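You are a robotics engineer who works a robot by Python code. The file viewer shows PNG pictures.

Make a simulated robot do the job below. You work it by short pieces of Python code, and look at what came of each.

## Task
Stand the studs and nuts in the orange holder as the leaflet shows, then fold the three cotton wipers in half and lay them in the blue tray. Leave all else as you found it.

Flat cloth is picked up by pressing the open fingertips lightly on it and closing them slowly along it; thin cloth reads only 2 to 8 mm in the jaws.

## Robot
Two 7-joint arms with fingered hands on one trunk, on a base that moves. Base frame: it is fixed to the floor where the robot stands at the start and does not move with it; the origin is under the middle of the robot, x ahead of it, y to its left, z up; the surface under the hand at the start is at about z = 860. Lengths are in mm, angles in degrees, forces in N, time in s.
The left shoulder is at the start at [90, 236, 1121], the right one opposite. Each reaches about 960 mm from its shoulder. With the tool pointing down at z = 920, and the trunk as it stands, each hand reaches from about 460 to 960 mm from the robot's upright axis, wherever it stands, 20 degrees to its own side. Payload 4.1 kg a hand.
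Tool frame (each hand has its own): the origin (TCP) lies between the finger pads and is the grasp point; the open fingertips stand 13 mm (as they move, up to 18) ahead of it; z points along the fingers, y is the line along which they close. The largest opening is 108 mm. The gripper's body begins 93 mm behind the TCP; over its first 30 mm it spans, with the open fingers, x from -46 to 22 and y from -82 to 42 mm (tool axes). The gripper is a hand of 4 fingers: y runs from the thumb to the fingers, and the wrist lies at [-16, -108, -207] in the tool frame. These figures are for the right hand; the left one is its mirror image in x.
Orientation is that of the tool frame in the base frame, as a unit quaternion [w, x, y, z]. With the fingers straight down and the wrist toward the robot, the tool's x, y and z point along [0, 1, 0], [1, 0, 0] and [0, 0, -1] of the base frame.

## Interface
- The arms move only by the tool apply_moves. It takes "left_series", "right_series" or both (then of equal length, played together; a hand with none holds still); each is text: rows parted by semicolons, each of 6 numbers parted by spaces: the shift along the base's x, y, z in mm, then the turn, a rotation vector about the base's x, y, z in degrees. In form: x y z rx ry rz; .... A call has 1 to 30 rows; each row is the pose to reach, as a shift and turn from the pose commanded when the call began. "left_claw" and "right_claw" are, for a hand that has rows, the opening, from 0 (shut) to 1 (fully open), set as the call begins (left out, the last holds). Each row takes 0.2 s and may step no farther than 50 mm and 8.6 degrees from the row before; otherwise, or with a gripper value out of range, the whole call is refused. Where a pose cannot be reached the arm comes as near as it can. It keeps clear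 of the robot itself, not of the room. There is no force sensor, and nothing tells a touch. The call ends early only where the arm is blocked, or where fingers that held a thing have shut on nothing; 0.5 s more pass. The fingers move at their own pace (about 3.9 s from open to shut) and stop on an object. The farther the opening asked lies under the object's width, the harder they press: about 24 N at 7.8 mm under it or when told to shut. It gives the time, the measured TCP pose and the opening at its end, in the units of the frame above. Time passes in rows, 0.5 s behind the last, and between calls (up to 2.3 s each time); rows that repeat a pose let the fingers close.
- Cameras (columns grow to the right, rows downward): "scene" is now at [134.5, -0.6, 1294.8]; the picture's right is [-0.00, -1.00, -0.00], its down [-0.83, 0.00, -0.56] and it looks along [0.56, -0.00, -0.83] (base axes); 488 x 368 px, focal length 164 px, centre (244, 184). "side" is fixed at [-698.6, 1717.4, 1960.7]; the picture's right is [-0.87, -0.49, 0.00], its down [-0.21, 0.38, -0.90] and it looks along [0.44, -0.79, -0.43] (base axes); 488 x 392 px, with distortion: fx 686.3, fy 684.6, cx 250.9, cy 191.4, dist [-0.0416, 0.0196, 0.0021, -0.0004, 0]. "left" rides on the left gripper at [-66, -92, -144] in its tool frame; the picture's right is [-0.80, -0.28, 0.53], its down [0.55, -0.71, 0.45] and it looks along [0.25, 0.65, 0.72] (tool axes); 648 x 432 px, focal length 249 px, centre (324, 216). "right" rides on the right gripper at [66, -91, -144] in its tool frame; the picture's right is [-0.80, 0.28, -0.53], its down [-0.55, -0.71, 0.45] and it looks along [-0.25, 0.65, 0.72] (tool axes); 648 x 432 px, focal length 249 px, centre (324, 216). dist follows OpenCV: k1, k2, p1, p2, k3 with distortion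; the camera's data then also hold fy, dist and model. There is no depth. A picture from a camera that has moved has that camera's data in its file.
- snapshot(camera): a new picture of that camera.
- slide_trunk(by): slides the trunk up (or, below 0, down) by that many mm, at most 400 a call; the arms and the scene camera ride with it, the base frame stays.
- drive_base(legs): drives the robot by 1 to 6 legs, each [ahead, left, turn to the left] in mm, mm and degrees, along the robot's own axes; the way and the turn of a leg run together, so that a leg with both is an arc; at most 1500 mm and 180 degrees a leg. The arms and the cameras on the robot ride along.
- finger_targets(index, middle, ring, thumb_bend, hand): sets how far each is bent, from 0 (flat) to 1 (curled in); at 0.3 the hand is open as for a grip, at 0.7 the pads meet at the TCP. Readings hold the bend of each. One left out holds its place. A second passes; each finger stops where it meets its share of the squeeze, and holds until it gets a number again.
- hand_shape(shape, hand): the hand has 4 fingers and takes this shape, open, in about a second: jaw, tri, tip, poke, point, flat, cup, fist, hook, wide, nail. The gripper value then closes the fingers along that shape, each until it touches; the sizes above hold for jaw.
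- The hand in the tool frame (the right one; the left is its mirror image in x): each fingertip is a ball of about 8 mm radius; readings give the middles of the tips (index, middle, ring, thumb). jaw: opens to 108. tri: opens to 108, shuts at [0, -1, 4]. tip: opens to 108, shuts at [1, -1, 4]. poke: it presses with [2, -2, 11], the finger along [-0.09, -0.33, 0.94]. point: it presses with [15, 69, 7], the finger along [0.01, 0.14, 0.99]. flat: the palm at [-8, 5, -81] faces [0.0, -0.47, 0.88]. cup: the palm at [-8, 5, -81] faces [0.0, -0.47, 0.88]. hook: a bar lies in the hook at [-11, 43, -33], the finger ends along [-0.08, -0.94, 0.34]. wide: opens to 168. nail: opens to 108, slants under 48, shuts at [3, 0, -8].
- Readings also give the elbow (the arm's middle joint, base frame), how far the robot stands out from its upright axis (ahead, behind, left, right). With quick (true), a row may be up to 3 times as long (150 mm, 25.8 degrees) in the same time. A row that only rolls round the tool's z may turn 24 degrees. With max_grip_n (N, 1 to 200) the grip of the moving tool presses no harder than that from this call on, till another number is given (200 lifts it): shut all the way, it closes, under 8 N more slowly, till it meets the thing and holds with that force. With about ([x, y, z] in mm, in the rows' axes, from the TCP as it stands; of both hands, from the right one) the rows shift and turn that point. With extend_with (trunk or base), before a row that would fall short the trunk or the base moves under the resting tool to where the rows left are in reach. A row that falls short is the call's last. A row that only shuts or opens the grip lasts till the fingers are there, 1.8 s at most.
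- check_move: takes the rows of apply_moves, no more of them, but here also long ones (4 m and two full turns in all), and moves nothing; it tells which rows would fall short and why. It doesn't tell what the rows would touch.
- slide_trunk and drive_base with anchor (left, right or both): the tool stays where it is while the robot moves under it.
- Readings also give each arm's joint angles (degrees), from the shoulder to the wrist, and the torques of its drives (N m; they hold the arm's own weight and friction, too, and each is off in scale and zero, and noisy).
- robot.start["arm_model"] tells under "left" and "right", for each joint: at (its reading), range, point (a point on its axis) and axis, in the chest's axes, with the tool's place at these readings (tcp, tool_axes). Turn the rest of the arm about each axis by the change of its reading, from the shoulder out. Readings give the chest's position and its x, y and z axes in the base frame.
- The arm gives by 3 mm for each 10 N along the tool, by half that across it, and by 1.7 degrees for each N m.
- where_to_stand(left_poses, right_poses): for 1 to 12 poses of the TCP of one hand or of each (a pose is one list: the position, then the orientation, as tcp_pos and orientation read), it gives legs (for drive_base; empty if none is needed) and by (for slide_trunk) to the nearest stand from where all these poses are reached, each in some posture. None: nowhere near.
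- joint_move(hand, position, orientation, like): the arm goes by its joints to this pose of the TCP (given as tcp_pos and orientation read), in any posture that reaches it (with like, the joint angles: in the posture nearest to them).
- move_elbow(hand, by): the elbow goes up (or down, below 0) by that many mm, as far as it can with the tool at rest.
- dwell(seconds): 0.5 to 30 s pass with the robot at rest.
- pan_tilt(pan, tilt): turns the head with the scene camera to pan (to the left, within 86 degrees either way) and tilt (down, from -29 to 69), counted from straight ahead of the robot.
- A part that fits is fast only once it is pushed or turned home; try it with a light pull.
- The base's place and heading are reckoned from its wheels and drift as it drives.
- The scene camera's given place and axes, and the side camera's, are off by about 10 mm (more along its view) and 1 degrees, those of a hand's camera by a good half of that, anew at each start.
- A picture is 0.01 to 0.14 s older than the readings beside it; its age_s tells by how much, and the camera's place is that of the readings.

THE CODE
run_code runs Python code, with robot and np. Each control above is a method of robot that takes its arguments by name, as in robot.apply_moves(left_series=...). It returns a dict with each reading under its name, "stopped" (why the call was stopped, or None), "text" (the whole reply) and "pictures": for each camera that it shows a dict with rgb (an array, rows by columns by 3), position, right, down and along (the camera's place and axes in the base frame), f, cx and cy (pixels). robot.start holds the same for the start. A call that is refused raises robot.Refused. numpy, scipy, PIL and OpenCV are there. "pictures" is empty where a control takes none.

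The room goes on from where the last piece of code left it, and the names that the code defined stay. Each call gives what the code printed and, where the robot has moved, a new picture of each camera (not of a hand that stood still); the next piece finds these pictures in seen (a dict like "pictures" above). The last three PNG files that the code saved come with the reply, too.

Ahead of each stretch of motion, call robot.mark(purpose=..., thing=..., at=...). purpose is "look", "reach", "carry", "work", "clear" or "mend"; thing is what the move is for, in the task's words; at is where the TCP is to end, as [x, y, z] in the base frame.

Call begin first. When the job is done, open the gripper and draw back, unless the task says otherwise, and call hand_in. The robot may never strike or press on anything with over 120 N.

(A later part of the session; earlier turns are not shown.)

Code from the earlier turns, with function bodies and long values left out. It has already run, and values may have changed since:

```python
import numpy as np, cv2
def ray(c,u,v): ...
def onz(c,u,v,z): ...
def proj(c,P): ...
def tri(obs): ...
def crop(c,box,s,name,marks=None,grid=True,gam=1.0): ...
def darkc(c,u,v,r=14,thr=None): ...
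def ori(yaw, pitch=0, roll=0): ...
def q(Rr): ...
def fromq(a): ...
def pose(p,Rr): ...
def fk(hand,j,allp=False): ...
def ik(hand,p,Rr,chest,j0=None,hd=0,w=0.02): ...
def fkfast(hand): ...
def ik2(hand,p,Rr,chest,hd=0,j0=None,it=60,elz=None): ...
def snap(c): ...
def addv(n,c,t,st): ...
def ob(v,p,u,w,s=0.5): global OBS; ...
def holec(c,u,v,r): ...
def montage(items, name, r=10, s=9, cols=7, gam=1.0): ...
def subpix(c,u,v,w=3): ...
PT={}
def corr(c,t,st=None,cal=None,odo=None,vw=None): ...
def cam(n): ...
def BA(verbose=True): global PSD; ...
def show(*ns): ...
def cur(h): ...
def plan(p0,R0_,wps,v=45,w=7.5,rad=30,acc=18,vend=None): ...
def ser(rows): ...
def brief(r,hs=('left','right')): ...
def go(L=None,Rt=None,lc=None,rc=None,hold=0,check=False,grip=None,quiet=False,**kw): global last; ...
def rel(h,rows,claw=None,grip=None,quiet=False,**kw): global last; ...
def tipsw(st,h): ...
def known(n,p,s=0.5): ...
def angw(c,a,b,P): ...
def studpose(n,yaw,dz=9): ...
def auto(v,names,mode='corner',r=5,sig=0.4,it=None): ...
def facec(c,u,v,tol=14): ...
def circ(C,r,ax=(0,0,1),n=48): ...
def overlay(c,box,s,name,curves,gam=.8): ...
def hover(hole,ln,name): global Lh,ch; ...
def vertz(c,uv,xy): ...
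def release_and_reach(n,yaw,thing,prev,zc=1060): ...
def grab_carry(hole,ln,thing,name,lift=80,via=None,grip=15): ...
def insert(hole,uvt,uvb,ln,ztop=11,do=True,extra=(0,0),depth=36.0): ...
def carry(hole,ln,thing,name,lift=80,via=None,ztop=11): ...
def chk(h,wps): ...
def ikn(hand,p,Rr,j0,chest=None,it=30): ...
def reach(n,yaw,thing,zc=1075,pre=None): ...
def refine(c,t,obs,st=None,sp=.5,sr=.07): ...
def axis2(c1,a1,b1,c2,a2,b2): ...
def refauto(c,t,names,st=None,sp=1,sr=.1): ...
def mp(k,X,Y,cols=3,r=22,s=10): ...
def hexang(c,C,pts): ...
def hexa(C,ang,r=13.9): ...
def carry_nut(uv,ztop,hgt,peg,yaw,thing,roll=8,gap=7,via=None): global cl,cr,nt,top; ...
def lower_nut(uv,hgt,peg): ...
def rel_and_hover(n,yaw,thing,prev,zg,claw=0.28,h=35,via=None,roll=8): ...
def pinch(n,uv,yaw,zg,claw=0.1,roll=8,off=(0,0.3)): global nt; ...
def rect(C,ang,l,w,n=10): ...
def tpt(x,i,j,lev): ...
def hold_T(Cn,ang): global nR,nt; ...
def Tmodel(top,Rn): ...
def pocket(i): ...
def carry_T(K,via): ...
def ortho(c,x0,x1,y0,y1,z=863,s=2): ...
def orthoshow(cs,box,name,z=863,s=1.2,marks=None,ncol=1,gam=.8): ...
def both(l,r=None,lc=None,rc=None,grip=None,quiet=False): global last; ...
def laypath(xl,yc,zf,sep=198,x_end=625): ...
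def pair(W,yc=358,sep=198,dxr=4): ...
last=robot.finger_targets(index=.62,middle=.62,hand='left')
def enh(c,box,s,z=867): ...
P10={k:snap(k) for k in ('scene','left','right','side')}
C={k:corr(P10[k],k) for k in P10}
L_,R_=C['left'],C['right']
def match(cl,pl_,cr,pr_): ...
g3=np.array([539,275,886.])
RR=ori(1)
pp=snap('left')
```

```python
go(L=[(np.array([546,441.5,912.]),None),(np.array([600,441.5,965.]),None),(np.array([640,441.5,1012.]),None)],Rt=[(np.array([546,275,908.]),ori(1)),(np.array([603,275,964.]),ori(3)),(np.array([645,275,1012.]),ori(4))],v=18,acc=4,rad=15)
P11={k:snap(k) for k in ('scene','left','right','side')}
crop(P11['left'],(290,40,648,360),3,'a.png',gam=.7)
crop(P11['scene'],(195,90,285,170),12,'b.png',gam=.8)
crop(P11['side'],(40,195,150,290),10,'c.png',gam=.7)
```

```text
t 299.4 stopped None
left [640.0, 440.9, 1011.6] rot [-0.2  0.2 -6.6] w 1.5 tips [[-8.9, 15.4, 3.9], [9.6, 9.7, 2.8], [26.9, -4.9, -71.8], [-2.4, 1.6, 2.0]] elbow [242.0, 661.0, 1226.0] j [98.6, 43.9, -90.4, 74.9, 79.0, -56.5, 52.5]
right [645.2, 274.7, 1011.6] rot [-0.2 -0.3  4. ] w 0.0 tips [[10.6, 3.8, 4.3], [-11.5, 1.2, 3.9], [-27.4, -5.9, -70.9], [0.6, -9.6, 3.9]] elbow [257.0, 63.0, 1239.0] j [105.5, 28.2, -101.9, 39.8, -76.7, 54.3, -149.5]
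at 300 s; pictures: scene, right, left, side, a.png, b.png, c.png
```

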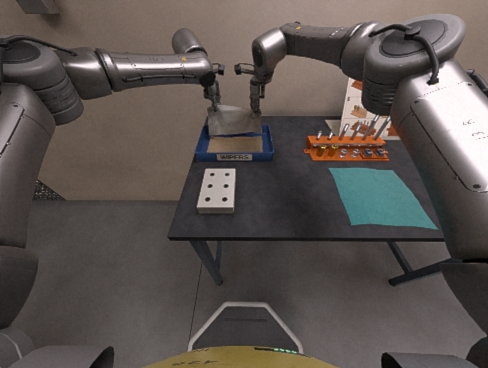

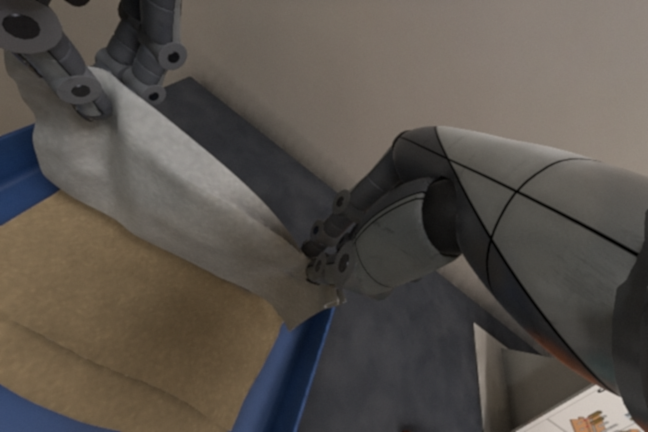

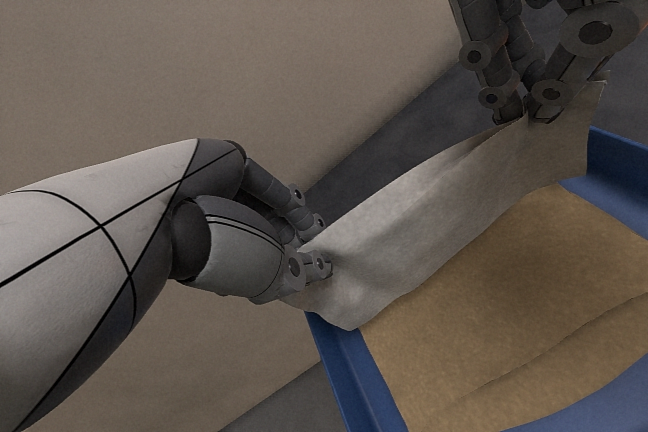

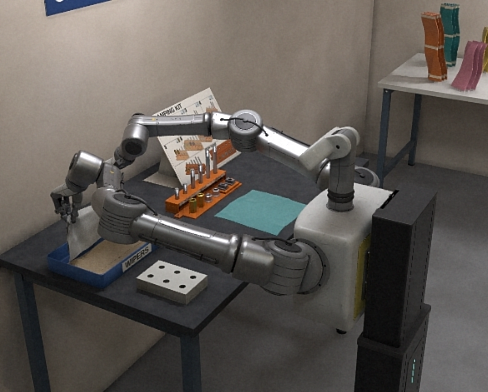

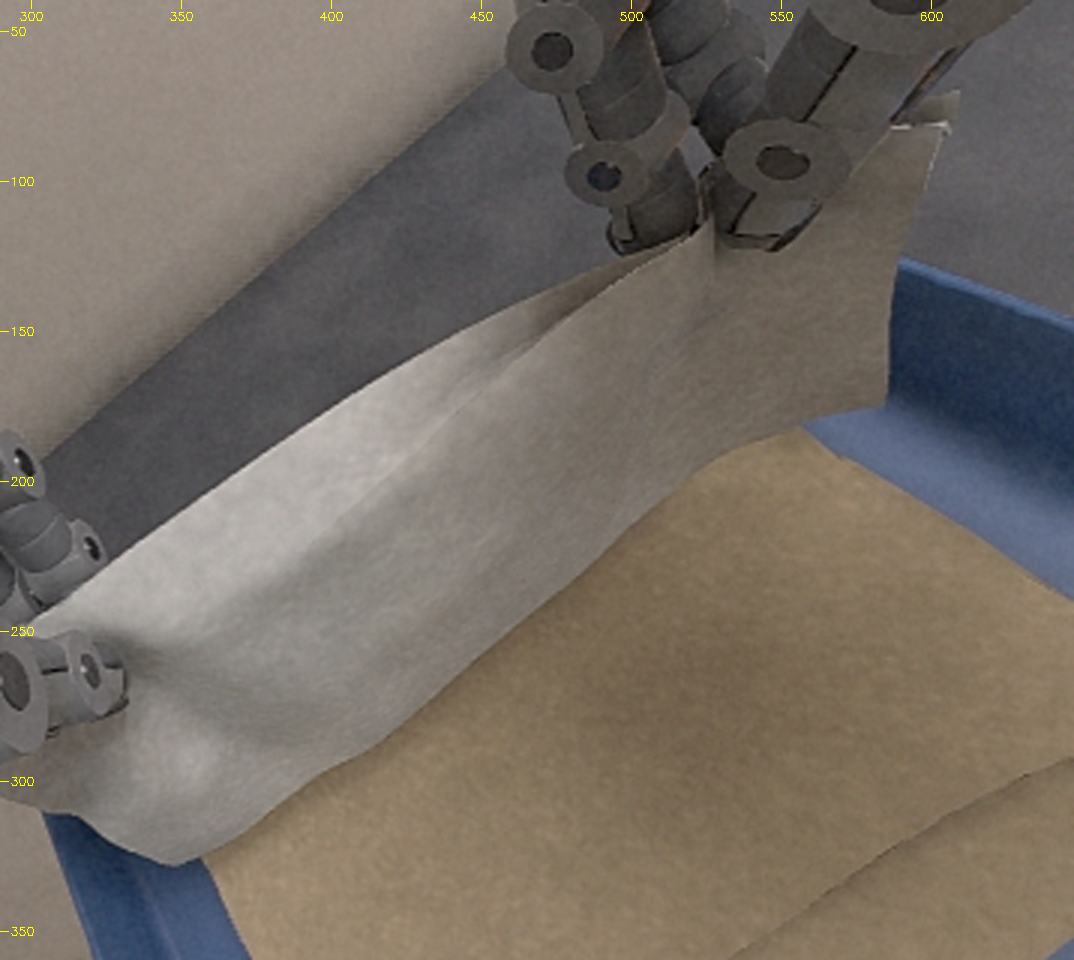

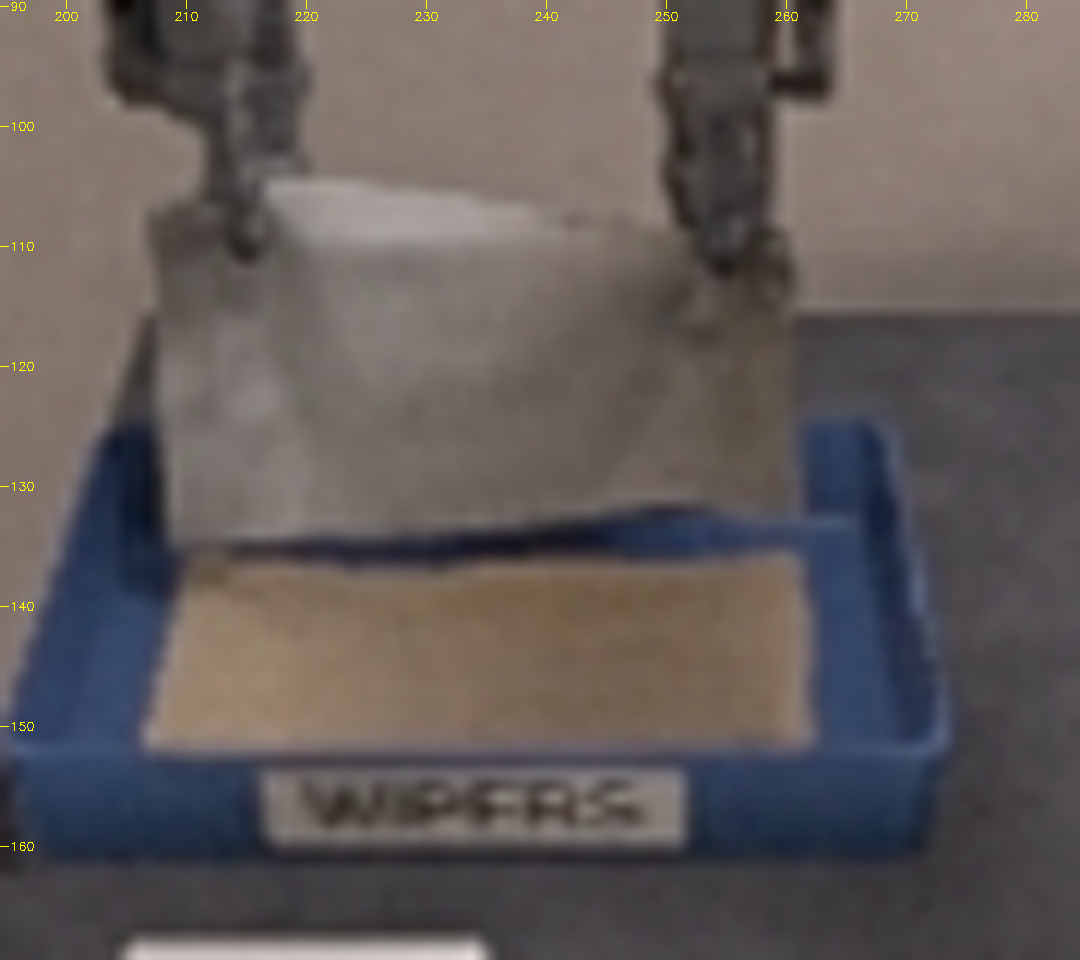

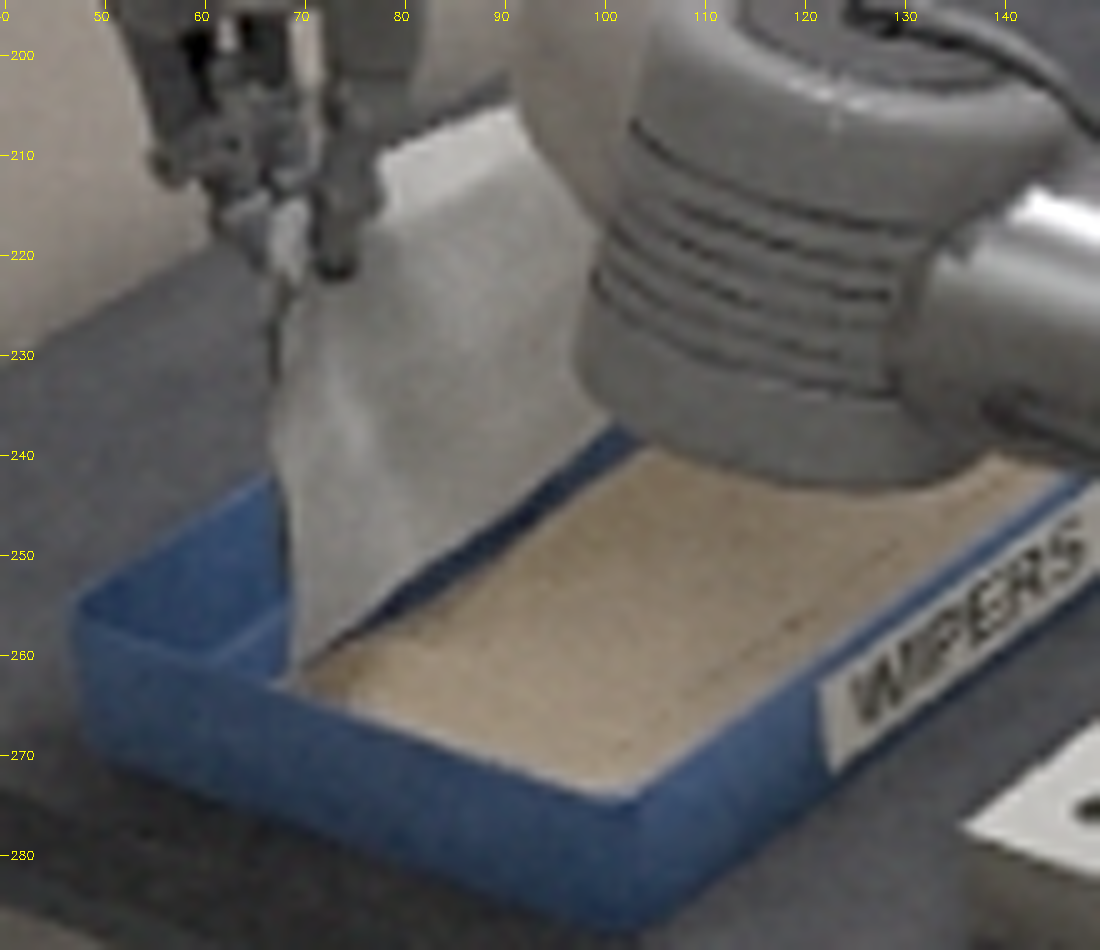

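```python
C={k:corr(P11[k],k) for k in P11}
print('NR',tri([(C['left'],585,175),(C['right'],291,331),(C['scene'],261,132.5)]))
print('NL',tri([(C['side'],68.5,263),(C['scene'],208.5,135)]), tri([(C['left'],348,328),(C['right'],47,178)]))
print('mid',tri([(C['left'],523,197),(C['right'],262,296)]))
crop(P11['side'],(55,205,90,270),16,'c.png',gam=.6)
orthoshow([C['left'],C['right']],(490,690,210,510),'a.png',z=868,s=2.4,gam=.8,ncol=2)
```

```text
NR (array([623.71, 239.99, 912.17]), [array([-1.2, -0.8]), array([-1.9,  0.7]), array([ 0.3, -0.1])])
NL (array([632.07, 485.84, 889.97]), [array([-0.3, -0.6]), array([-0. ,  0.4])]) (array([632.7 , 482.64, 898.83]), [array([0.8, 1.2]), array([ 1.5, -1.2])])
mid (array([637.98, 280.23, 911.1 ]), [array([-0.9, -0.9]), array([-0.6,  0.9])])
at 300 s; pictures: c.png, a.png
```

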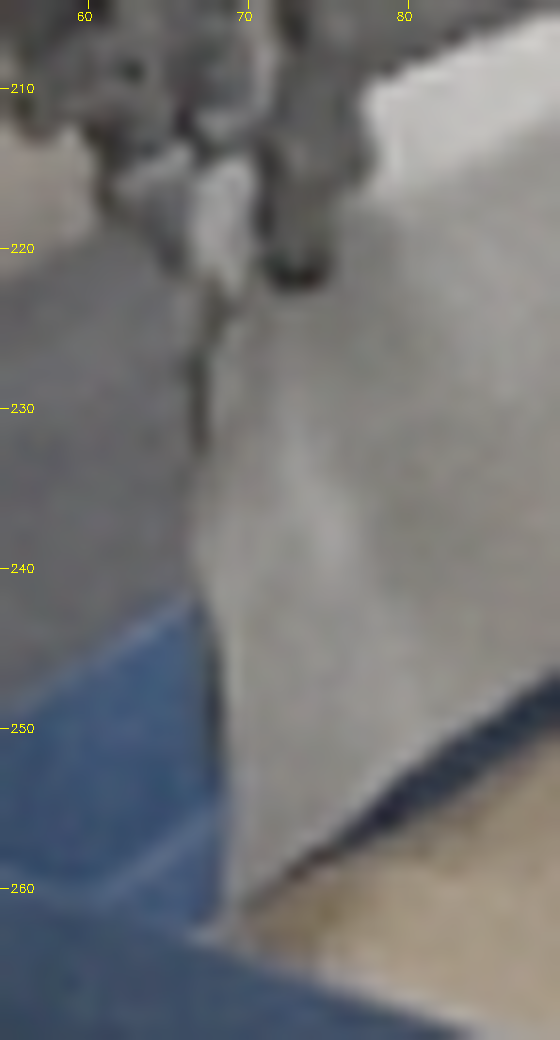

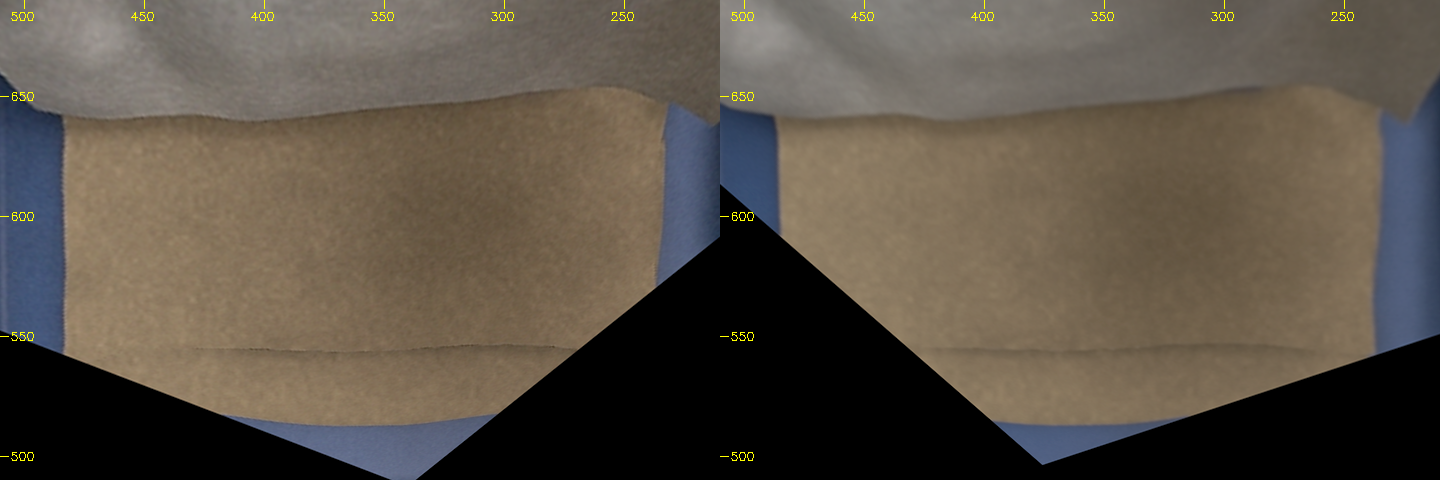

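```python
robot.mark(purpose="carry",thing="white wiper",at=[552,277,895])
pl,_=cur('left');pr,_=cur('right')
Lx=[(638,1008),(631,1001),(623,993),(621,983),(623,972),(623,962),(615,951),(603,938),(590,924),(578,911),(569,901),(565,897)]
Rx=[(646,1009),(648,1002),(650,993),(647,983),(638,973),(628,963),(616,951),(601,938),(584,924),(568,911),(556,901),(551,897)]
both([[x-pl[0],-min(i,2)*.5,z-pl[2]] for i,(x,z) in enumerate(Lx)],[[x-pr[0],min(i,2)*1.,z-pr[2]] for i,(x,z) in enumerate(Rx)])
P12={k:snap(k) for k in ('scene','left','right','side')}
C={k:corr(P12[k],k) for k in P12}
orthoshow([C['left'],C['right']],(490,690,210,510),'a.png',z=875,s=2.8,gam=.8)
crop(P12['scene'],(195,115,285,170),12,'b.png',gam=.8)
```

```text
t 302.9 stopped None
left [565.4, 440.3, 896.7] rot [-0.2  0.  -6.5] w 1.5 tips [[-8.9, 15.4, 3.9], [9.6, 9.7, 2.8], [26.9, -4.9, -71.8], [-2.4, 1.6, 2.0]] elbow [228.0, 716.0, 1179.0] j [89.6, 50.3, -94.7, 96.5, 58.8, -53.3, 74.4]
right [550.9, 276.8, 896.9] rot [-0.2 -0.4  4. ] w 0.0 tips [[10.6, 3.8, 4.3], [-11.5, 1.2, 3.9], [-27.4, -5.9, -70.9], [0.6, -9.6, 3.9]] elbow [248.0, 25.0, 1257.0] j [107.4, 34.3, -112.9, 71.6, -92.8, 42.8, -116.6]
at 303 s; pictures: scene, right, left, side, a.png, b.png
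```

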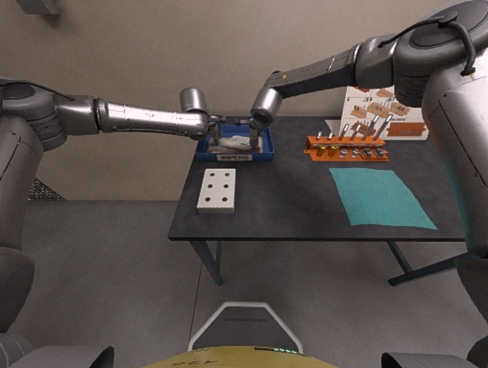

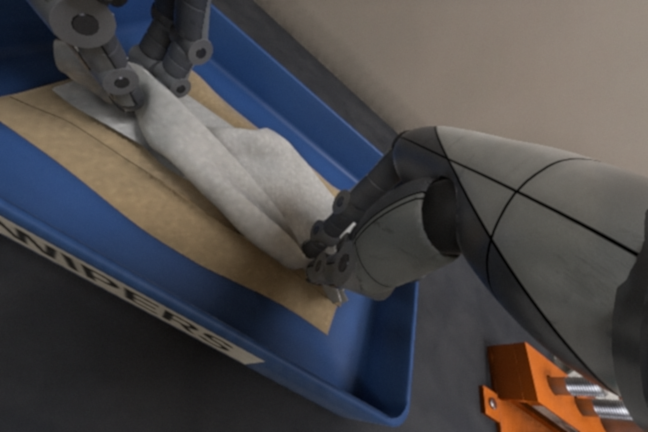

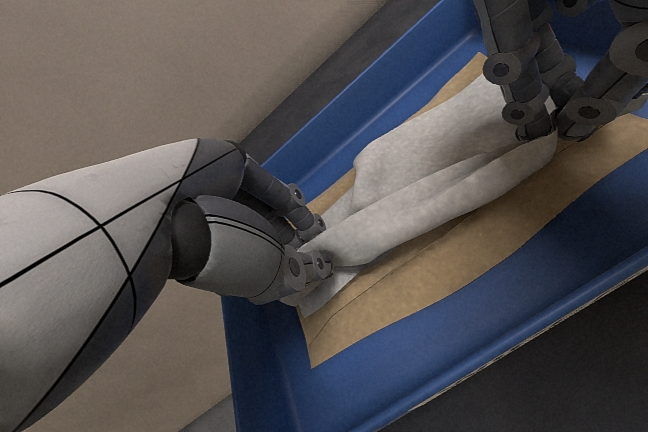

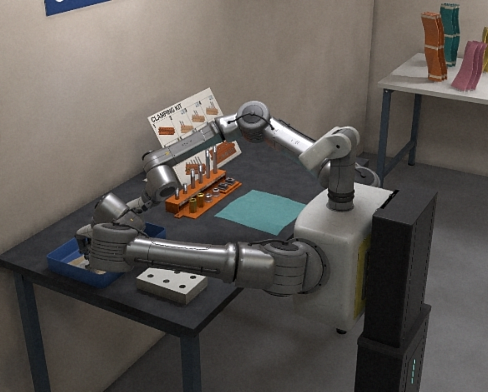

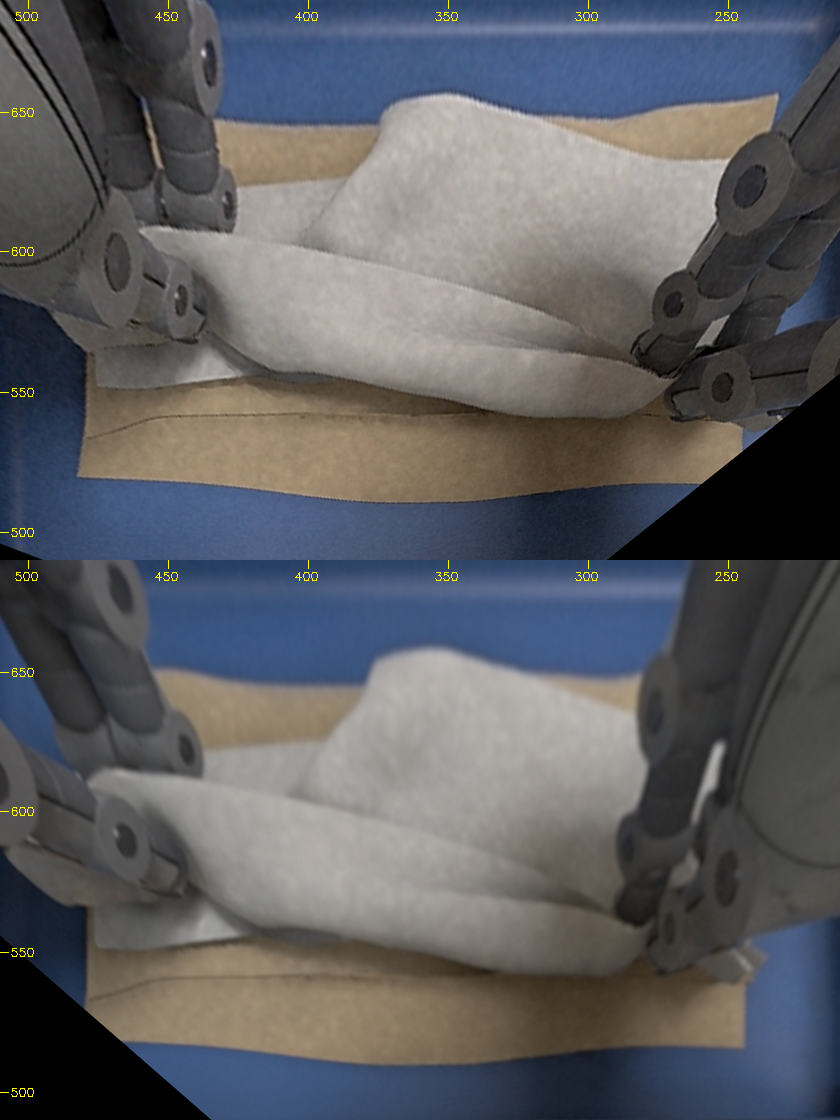

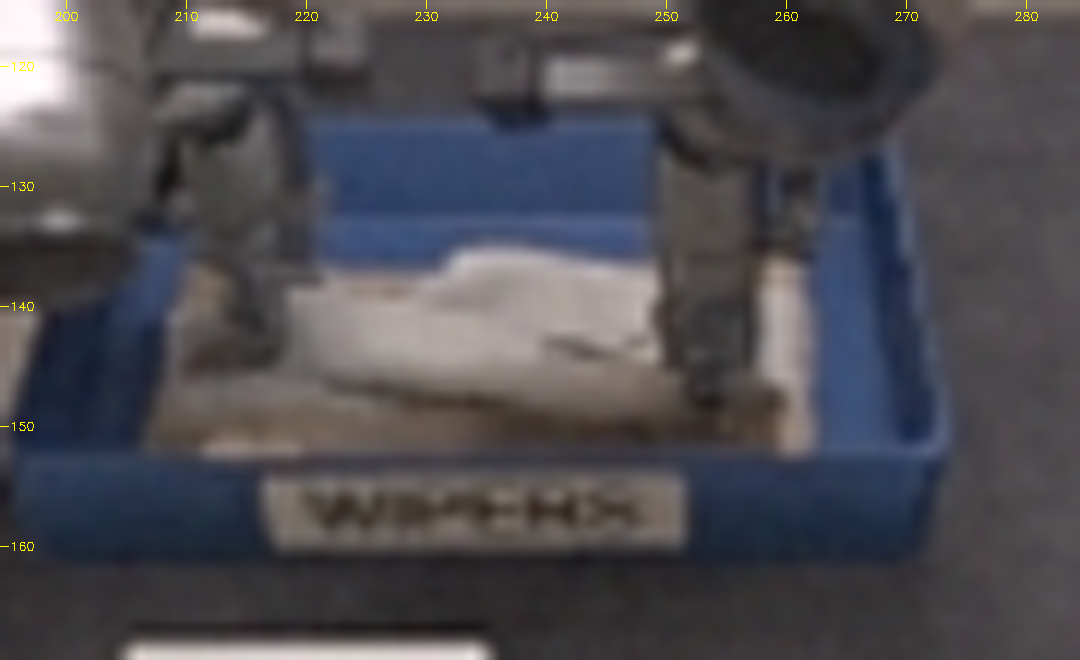

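```python
both([[-4,0,-.5],[-9,0,-1.5],[-13,0,-2]],[[0,-1,-1],[0,-2,-2],[0,-3,-3]],quiet=True)
robot.mark(purpose="clear",thing="white wiper",at=[585,265,950])
both([[0,0,0]]*4+[[0,0,4],[0,0,12],[2,2,26],[12,6,42],[26,11,53],[34,14,57]],[[0,0,0]]*4+[[0,0,4],[0,0,12],[2,-1,26],[12,-4,42],[26,-7,53],[34,-9,57]],lc=.3,rc=.3)
P13={k:snap(k) for k in ('scene','left','right','side')}
C={k:corr(P13[k],k) for k in P13}
orthoshow([C['left'],C['right']],(490,690,210,510),'a.png',z=875,s=2.8,gam=.9)
crop(P13['scene'],(195,115,285,170),12,'b.png',gam=.9)
```

```text
t 307.5 stopped None
left [586.7, 454.2, 952.3] rot [-0.2  0.2 -6.6] w 32.9 tips [[-8.2, 23.7, 4.3], [9.7, 23.1, 3.7], [26.9, -7.1, -59.7], [1.8, -25.1, 3.8]] elbow [224.0, 713.0, 1209.0] j [94.3, 51.3, -93.3, 92.2, 68.0, -54.1, 66.0]
right [585.1, 264.8, 951.1] rot [-0.2 -0.3  4.1] w 33.5 tips [[8.5, 23.8, 3.5], [-10.3, 24.8, 4.2], [-26.6, -7.8, -60.4], [-1.6, -25.2, 2.8]] elbow [246.0, 18.0, 1260.0] j [107.4, 35.6, -108.6, 63.2, -85.2, 46.8, -130.3]
at 307 s; pictures: scene, right, left, side, a.png, b.png
```

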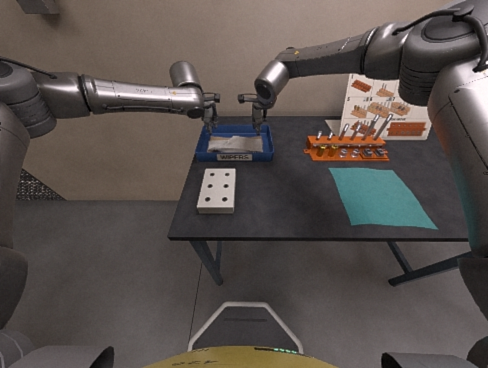

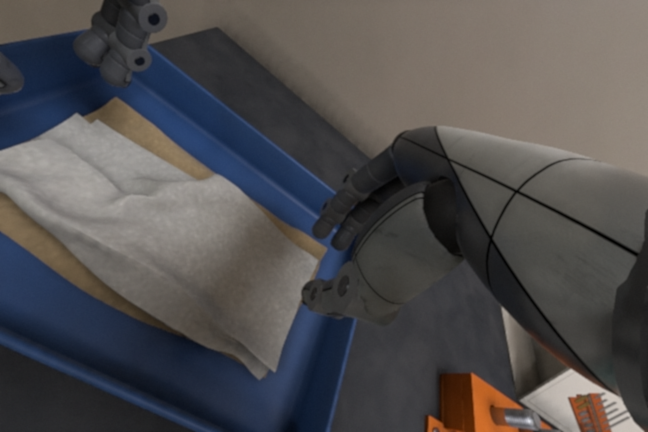

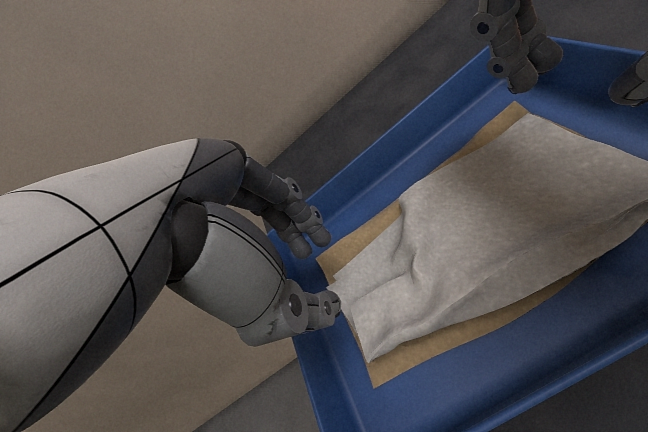

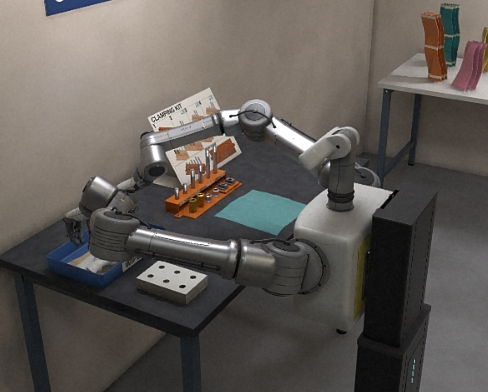

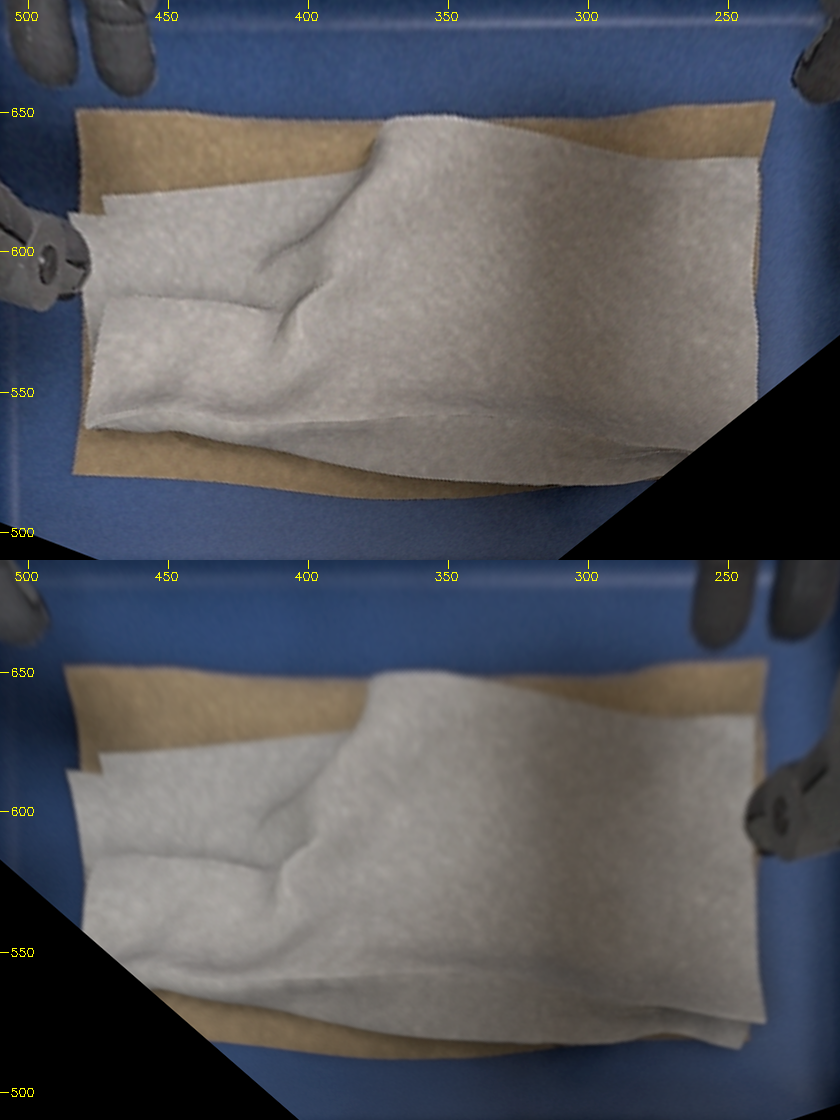

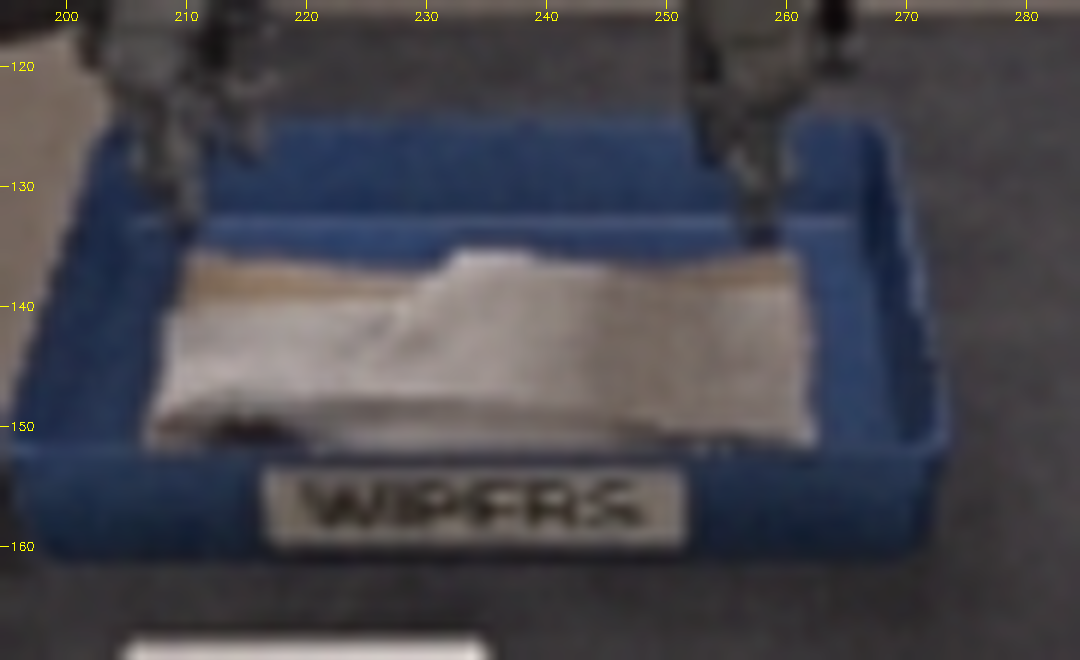

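```python
crop(P13['left'],(310,170,520,400),5,'a.png',gam=.9)
crop(P13['right'],(0,90,240,300),5,'b.png',gam=.9)
crop(P13['side'],(55,240,135,285),14,'c.png',gam=.8)
L_,R_=C['left'],C['right']
print('corner top',tri([(L_,334,275),(R_,97,120)]))
print('corner 2',tri([(L_,327,287),(R_,77,113)]))
print('right corner',tri([(L_,528,113),(R_,319,261)]))
print('flute',tri([(L_,402,197),(R_,216,174)]))
print('pleat end',tri([(L_,413,272),(R_,127,194)]))
```

```text
corner top (array([617.  , 470.45, 879.6 ]), [array([-0.1, -0.2]), array([-0.2,  0.1])])
corner 2 (array([612.46, 483.39, 877.61]), [array([-0.3, -0.5]), array([-0.6,  0.4])])
right corner (array([634.31, 238.89, 873.9 ]), [array([-0.2, -0.3]), array([-0.2,  0.2])])
flute (array([632.08, 372.01, 894.16]), [array([-0.5, -0.7]), array([-0.6,  0.6])])
pleat end (array([573.75, 406.17, 885.51]), [array([-1.2, -2. ]), array([-2.2,  1.6])])
at 307 s; pictures: a.png, b.png, c.png
```

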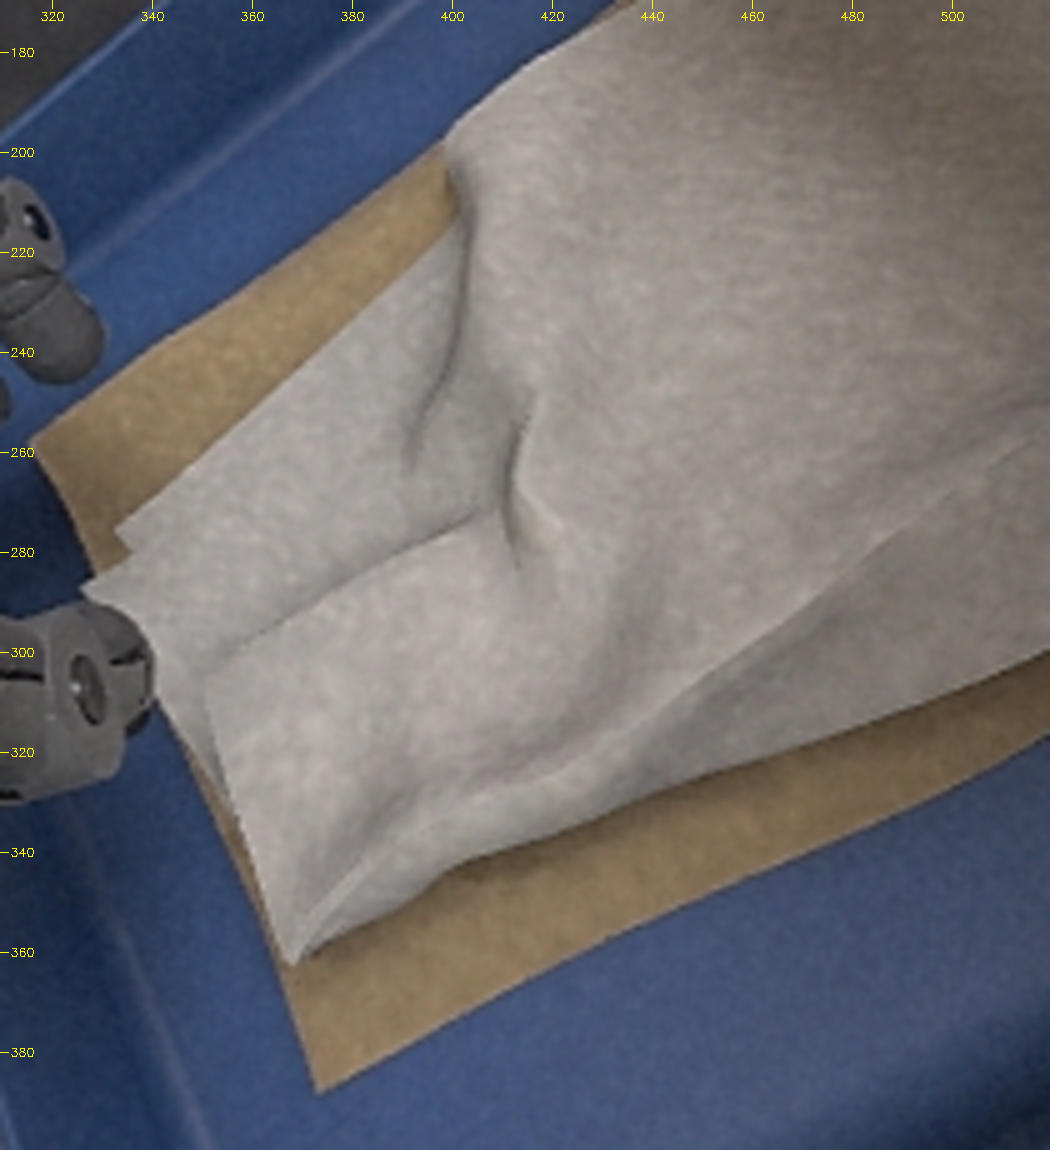

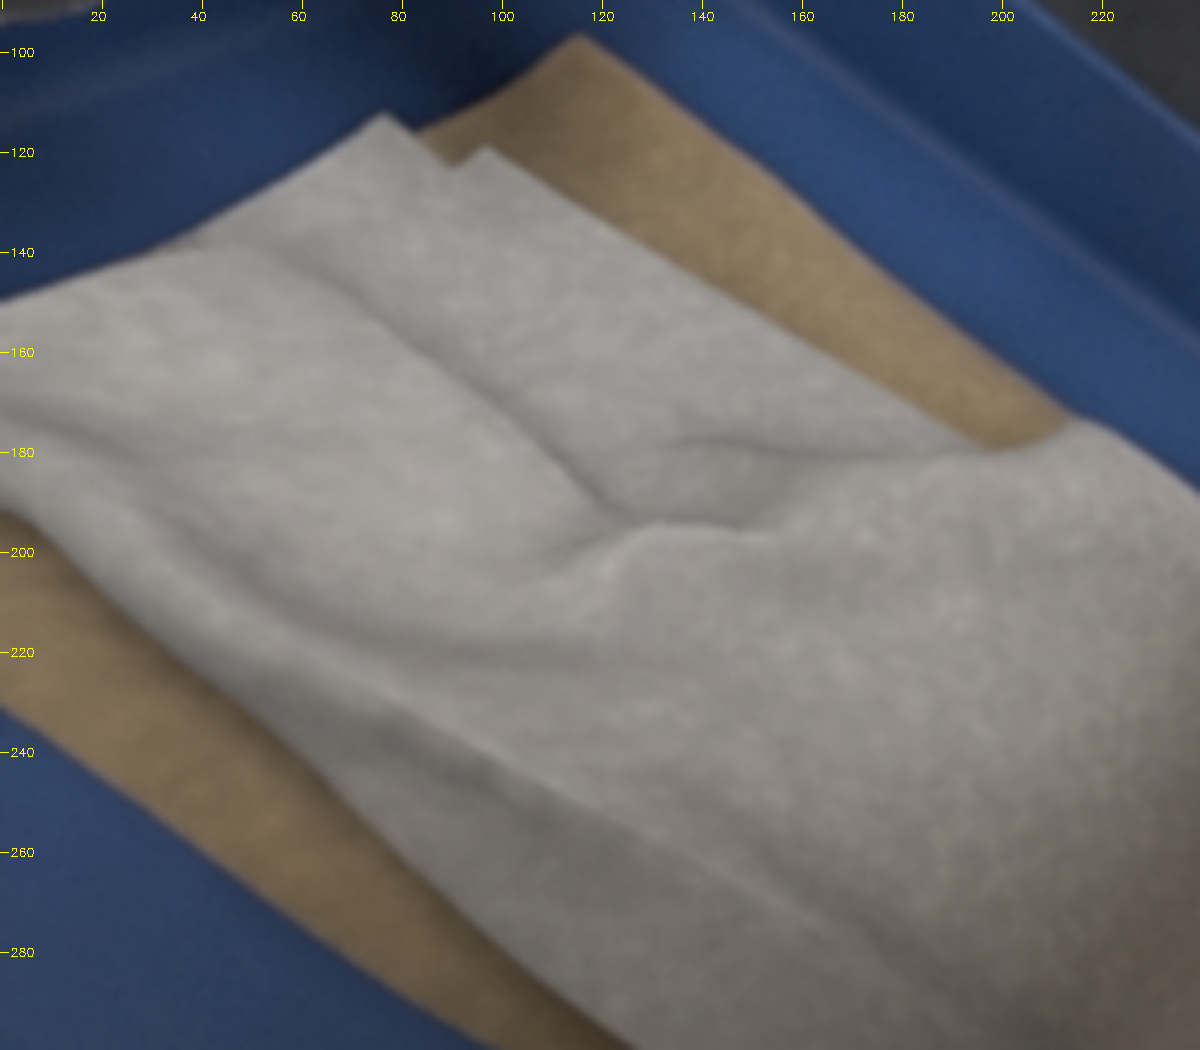

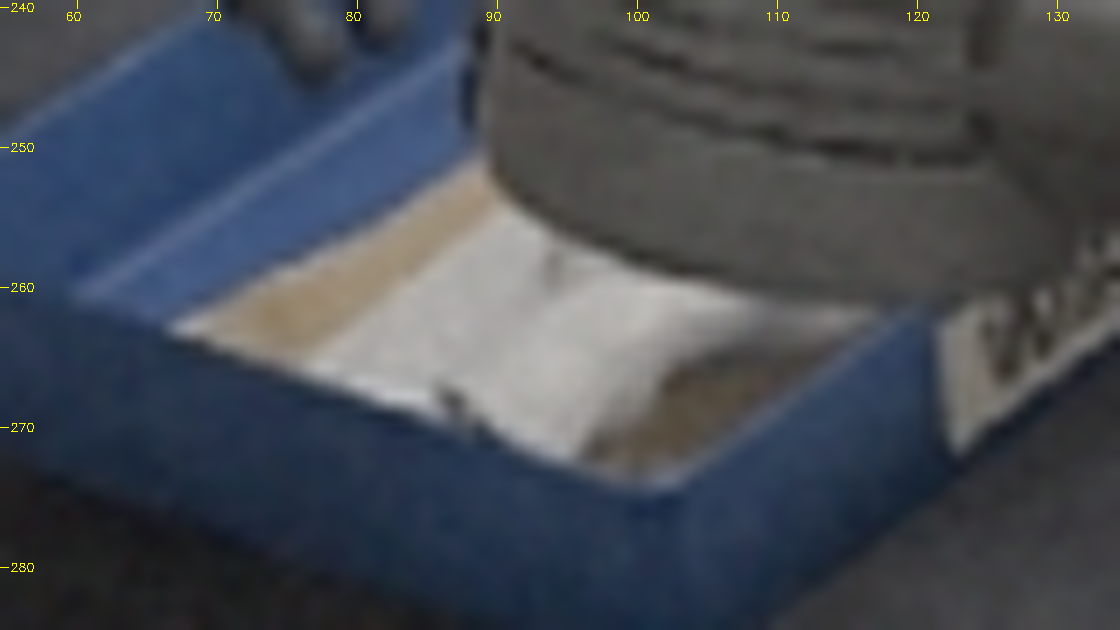

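```python
robot.mark(purpose="reach",thing="green wiper",at=[309,-233,873])
RL=ori(-2.8-3);RR=ori(-2.8+3)
go(L=[(np.array([520,420,970.]),None),(np.array([380,280,965.]),RL),(np.array([348,248,930.]),RL)],Rt=[(np.array([515,235,970.]),None),(np.array([372,97,965.]),RR),(np.array([338,65,930.]),RR)],lc=.37,rc=.37,v=42)
bx,by,bh=last['robot x, y, heading']
last=robot.drive_base(legs=[[-29,-296,0]])
brief(last);print(last['robot x, y, heading'])
P14={k:snap(k) for k in ('scene','left','right','side')}
C={k:corr(P14[k],k) for k in P14}
mk=[PT[k] for k in ('gFL','gFR','gNL','gNR')]+[[319,-50],[309,-233]]
orthoshow([C['left'],C['right'],C['scene']],(160,470,-300,10),'a.png',marks=mk,s=2,ncol=2,gam=.9)
```

```text
t 310.6 stopped None
left [347.5, 248.0, 930.4] rot [ 0.2 -0.2 -5.9] w 39.8 tips [[-9.5, 26.9, 3.4], [9.0, 27.1, 3.8], [26.9, -7.1, -59.7], [2.6, -28.1, 3.7]] elbow [257.0, 608.0, 1221.0] j [100.1, 35.7, -92.3, 125.8, 56.1, -80.5, 112.3]
right [337.2, 64.8, 930.5] rot [0.3 0.  0. ] w 40.0 tips [[8.8, 28.0, 3.8], [-10.3, 28.1, 3.6], [-26.6, -7.8, -60.4], [-1.7, -27.8, 2.6]] elbow [87.0, -191.0, 1325.0] j [120.0, 75.4, -122.2, 123.7, -113.4, 47.8, -98.0]
t 313.0 stopped None
left [315.0, -45.0, 930.3] rot [ 0.4 -0.1 -5.7] w 39.8 tips [[-9.5, 26.9, 3.4], [9.0, 27.1, 3.8], [26.9, -7.1, -59.7], [2.6, -28.1, 3.7]] elbow [224.0, 315.0, 1221.0] j [100.1, 35.6, -92.3, 125.7, 56.2, -80.5, 112.3]
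right [305.8, -228.1, 929.9] rot [0.3 0.  0.2] w 40.0 tips [[8.8, 28.0, 3.8], [-10.3, 28.1, 3.6], [-26.6, -7.8, -60.4], [-1.7, -27.8, 2.6]] elbow [56.0, -483.0, 1324.0] j [119.9, 75.4, -122.2, 123.6, -113.5, 47.7, -98.0]
[-237.4, 12.5, 0.1]
at 313 s; pictures: scene, right, left, side, a.png
```

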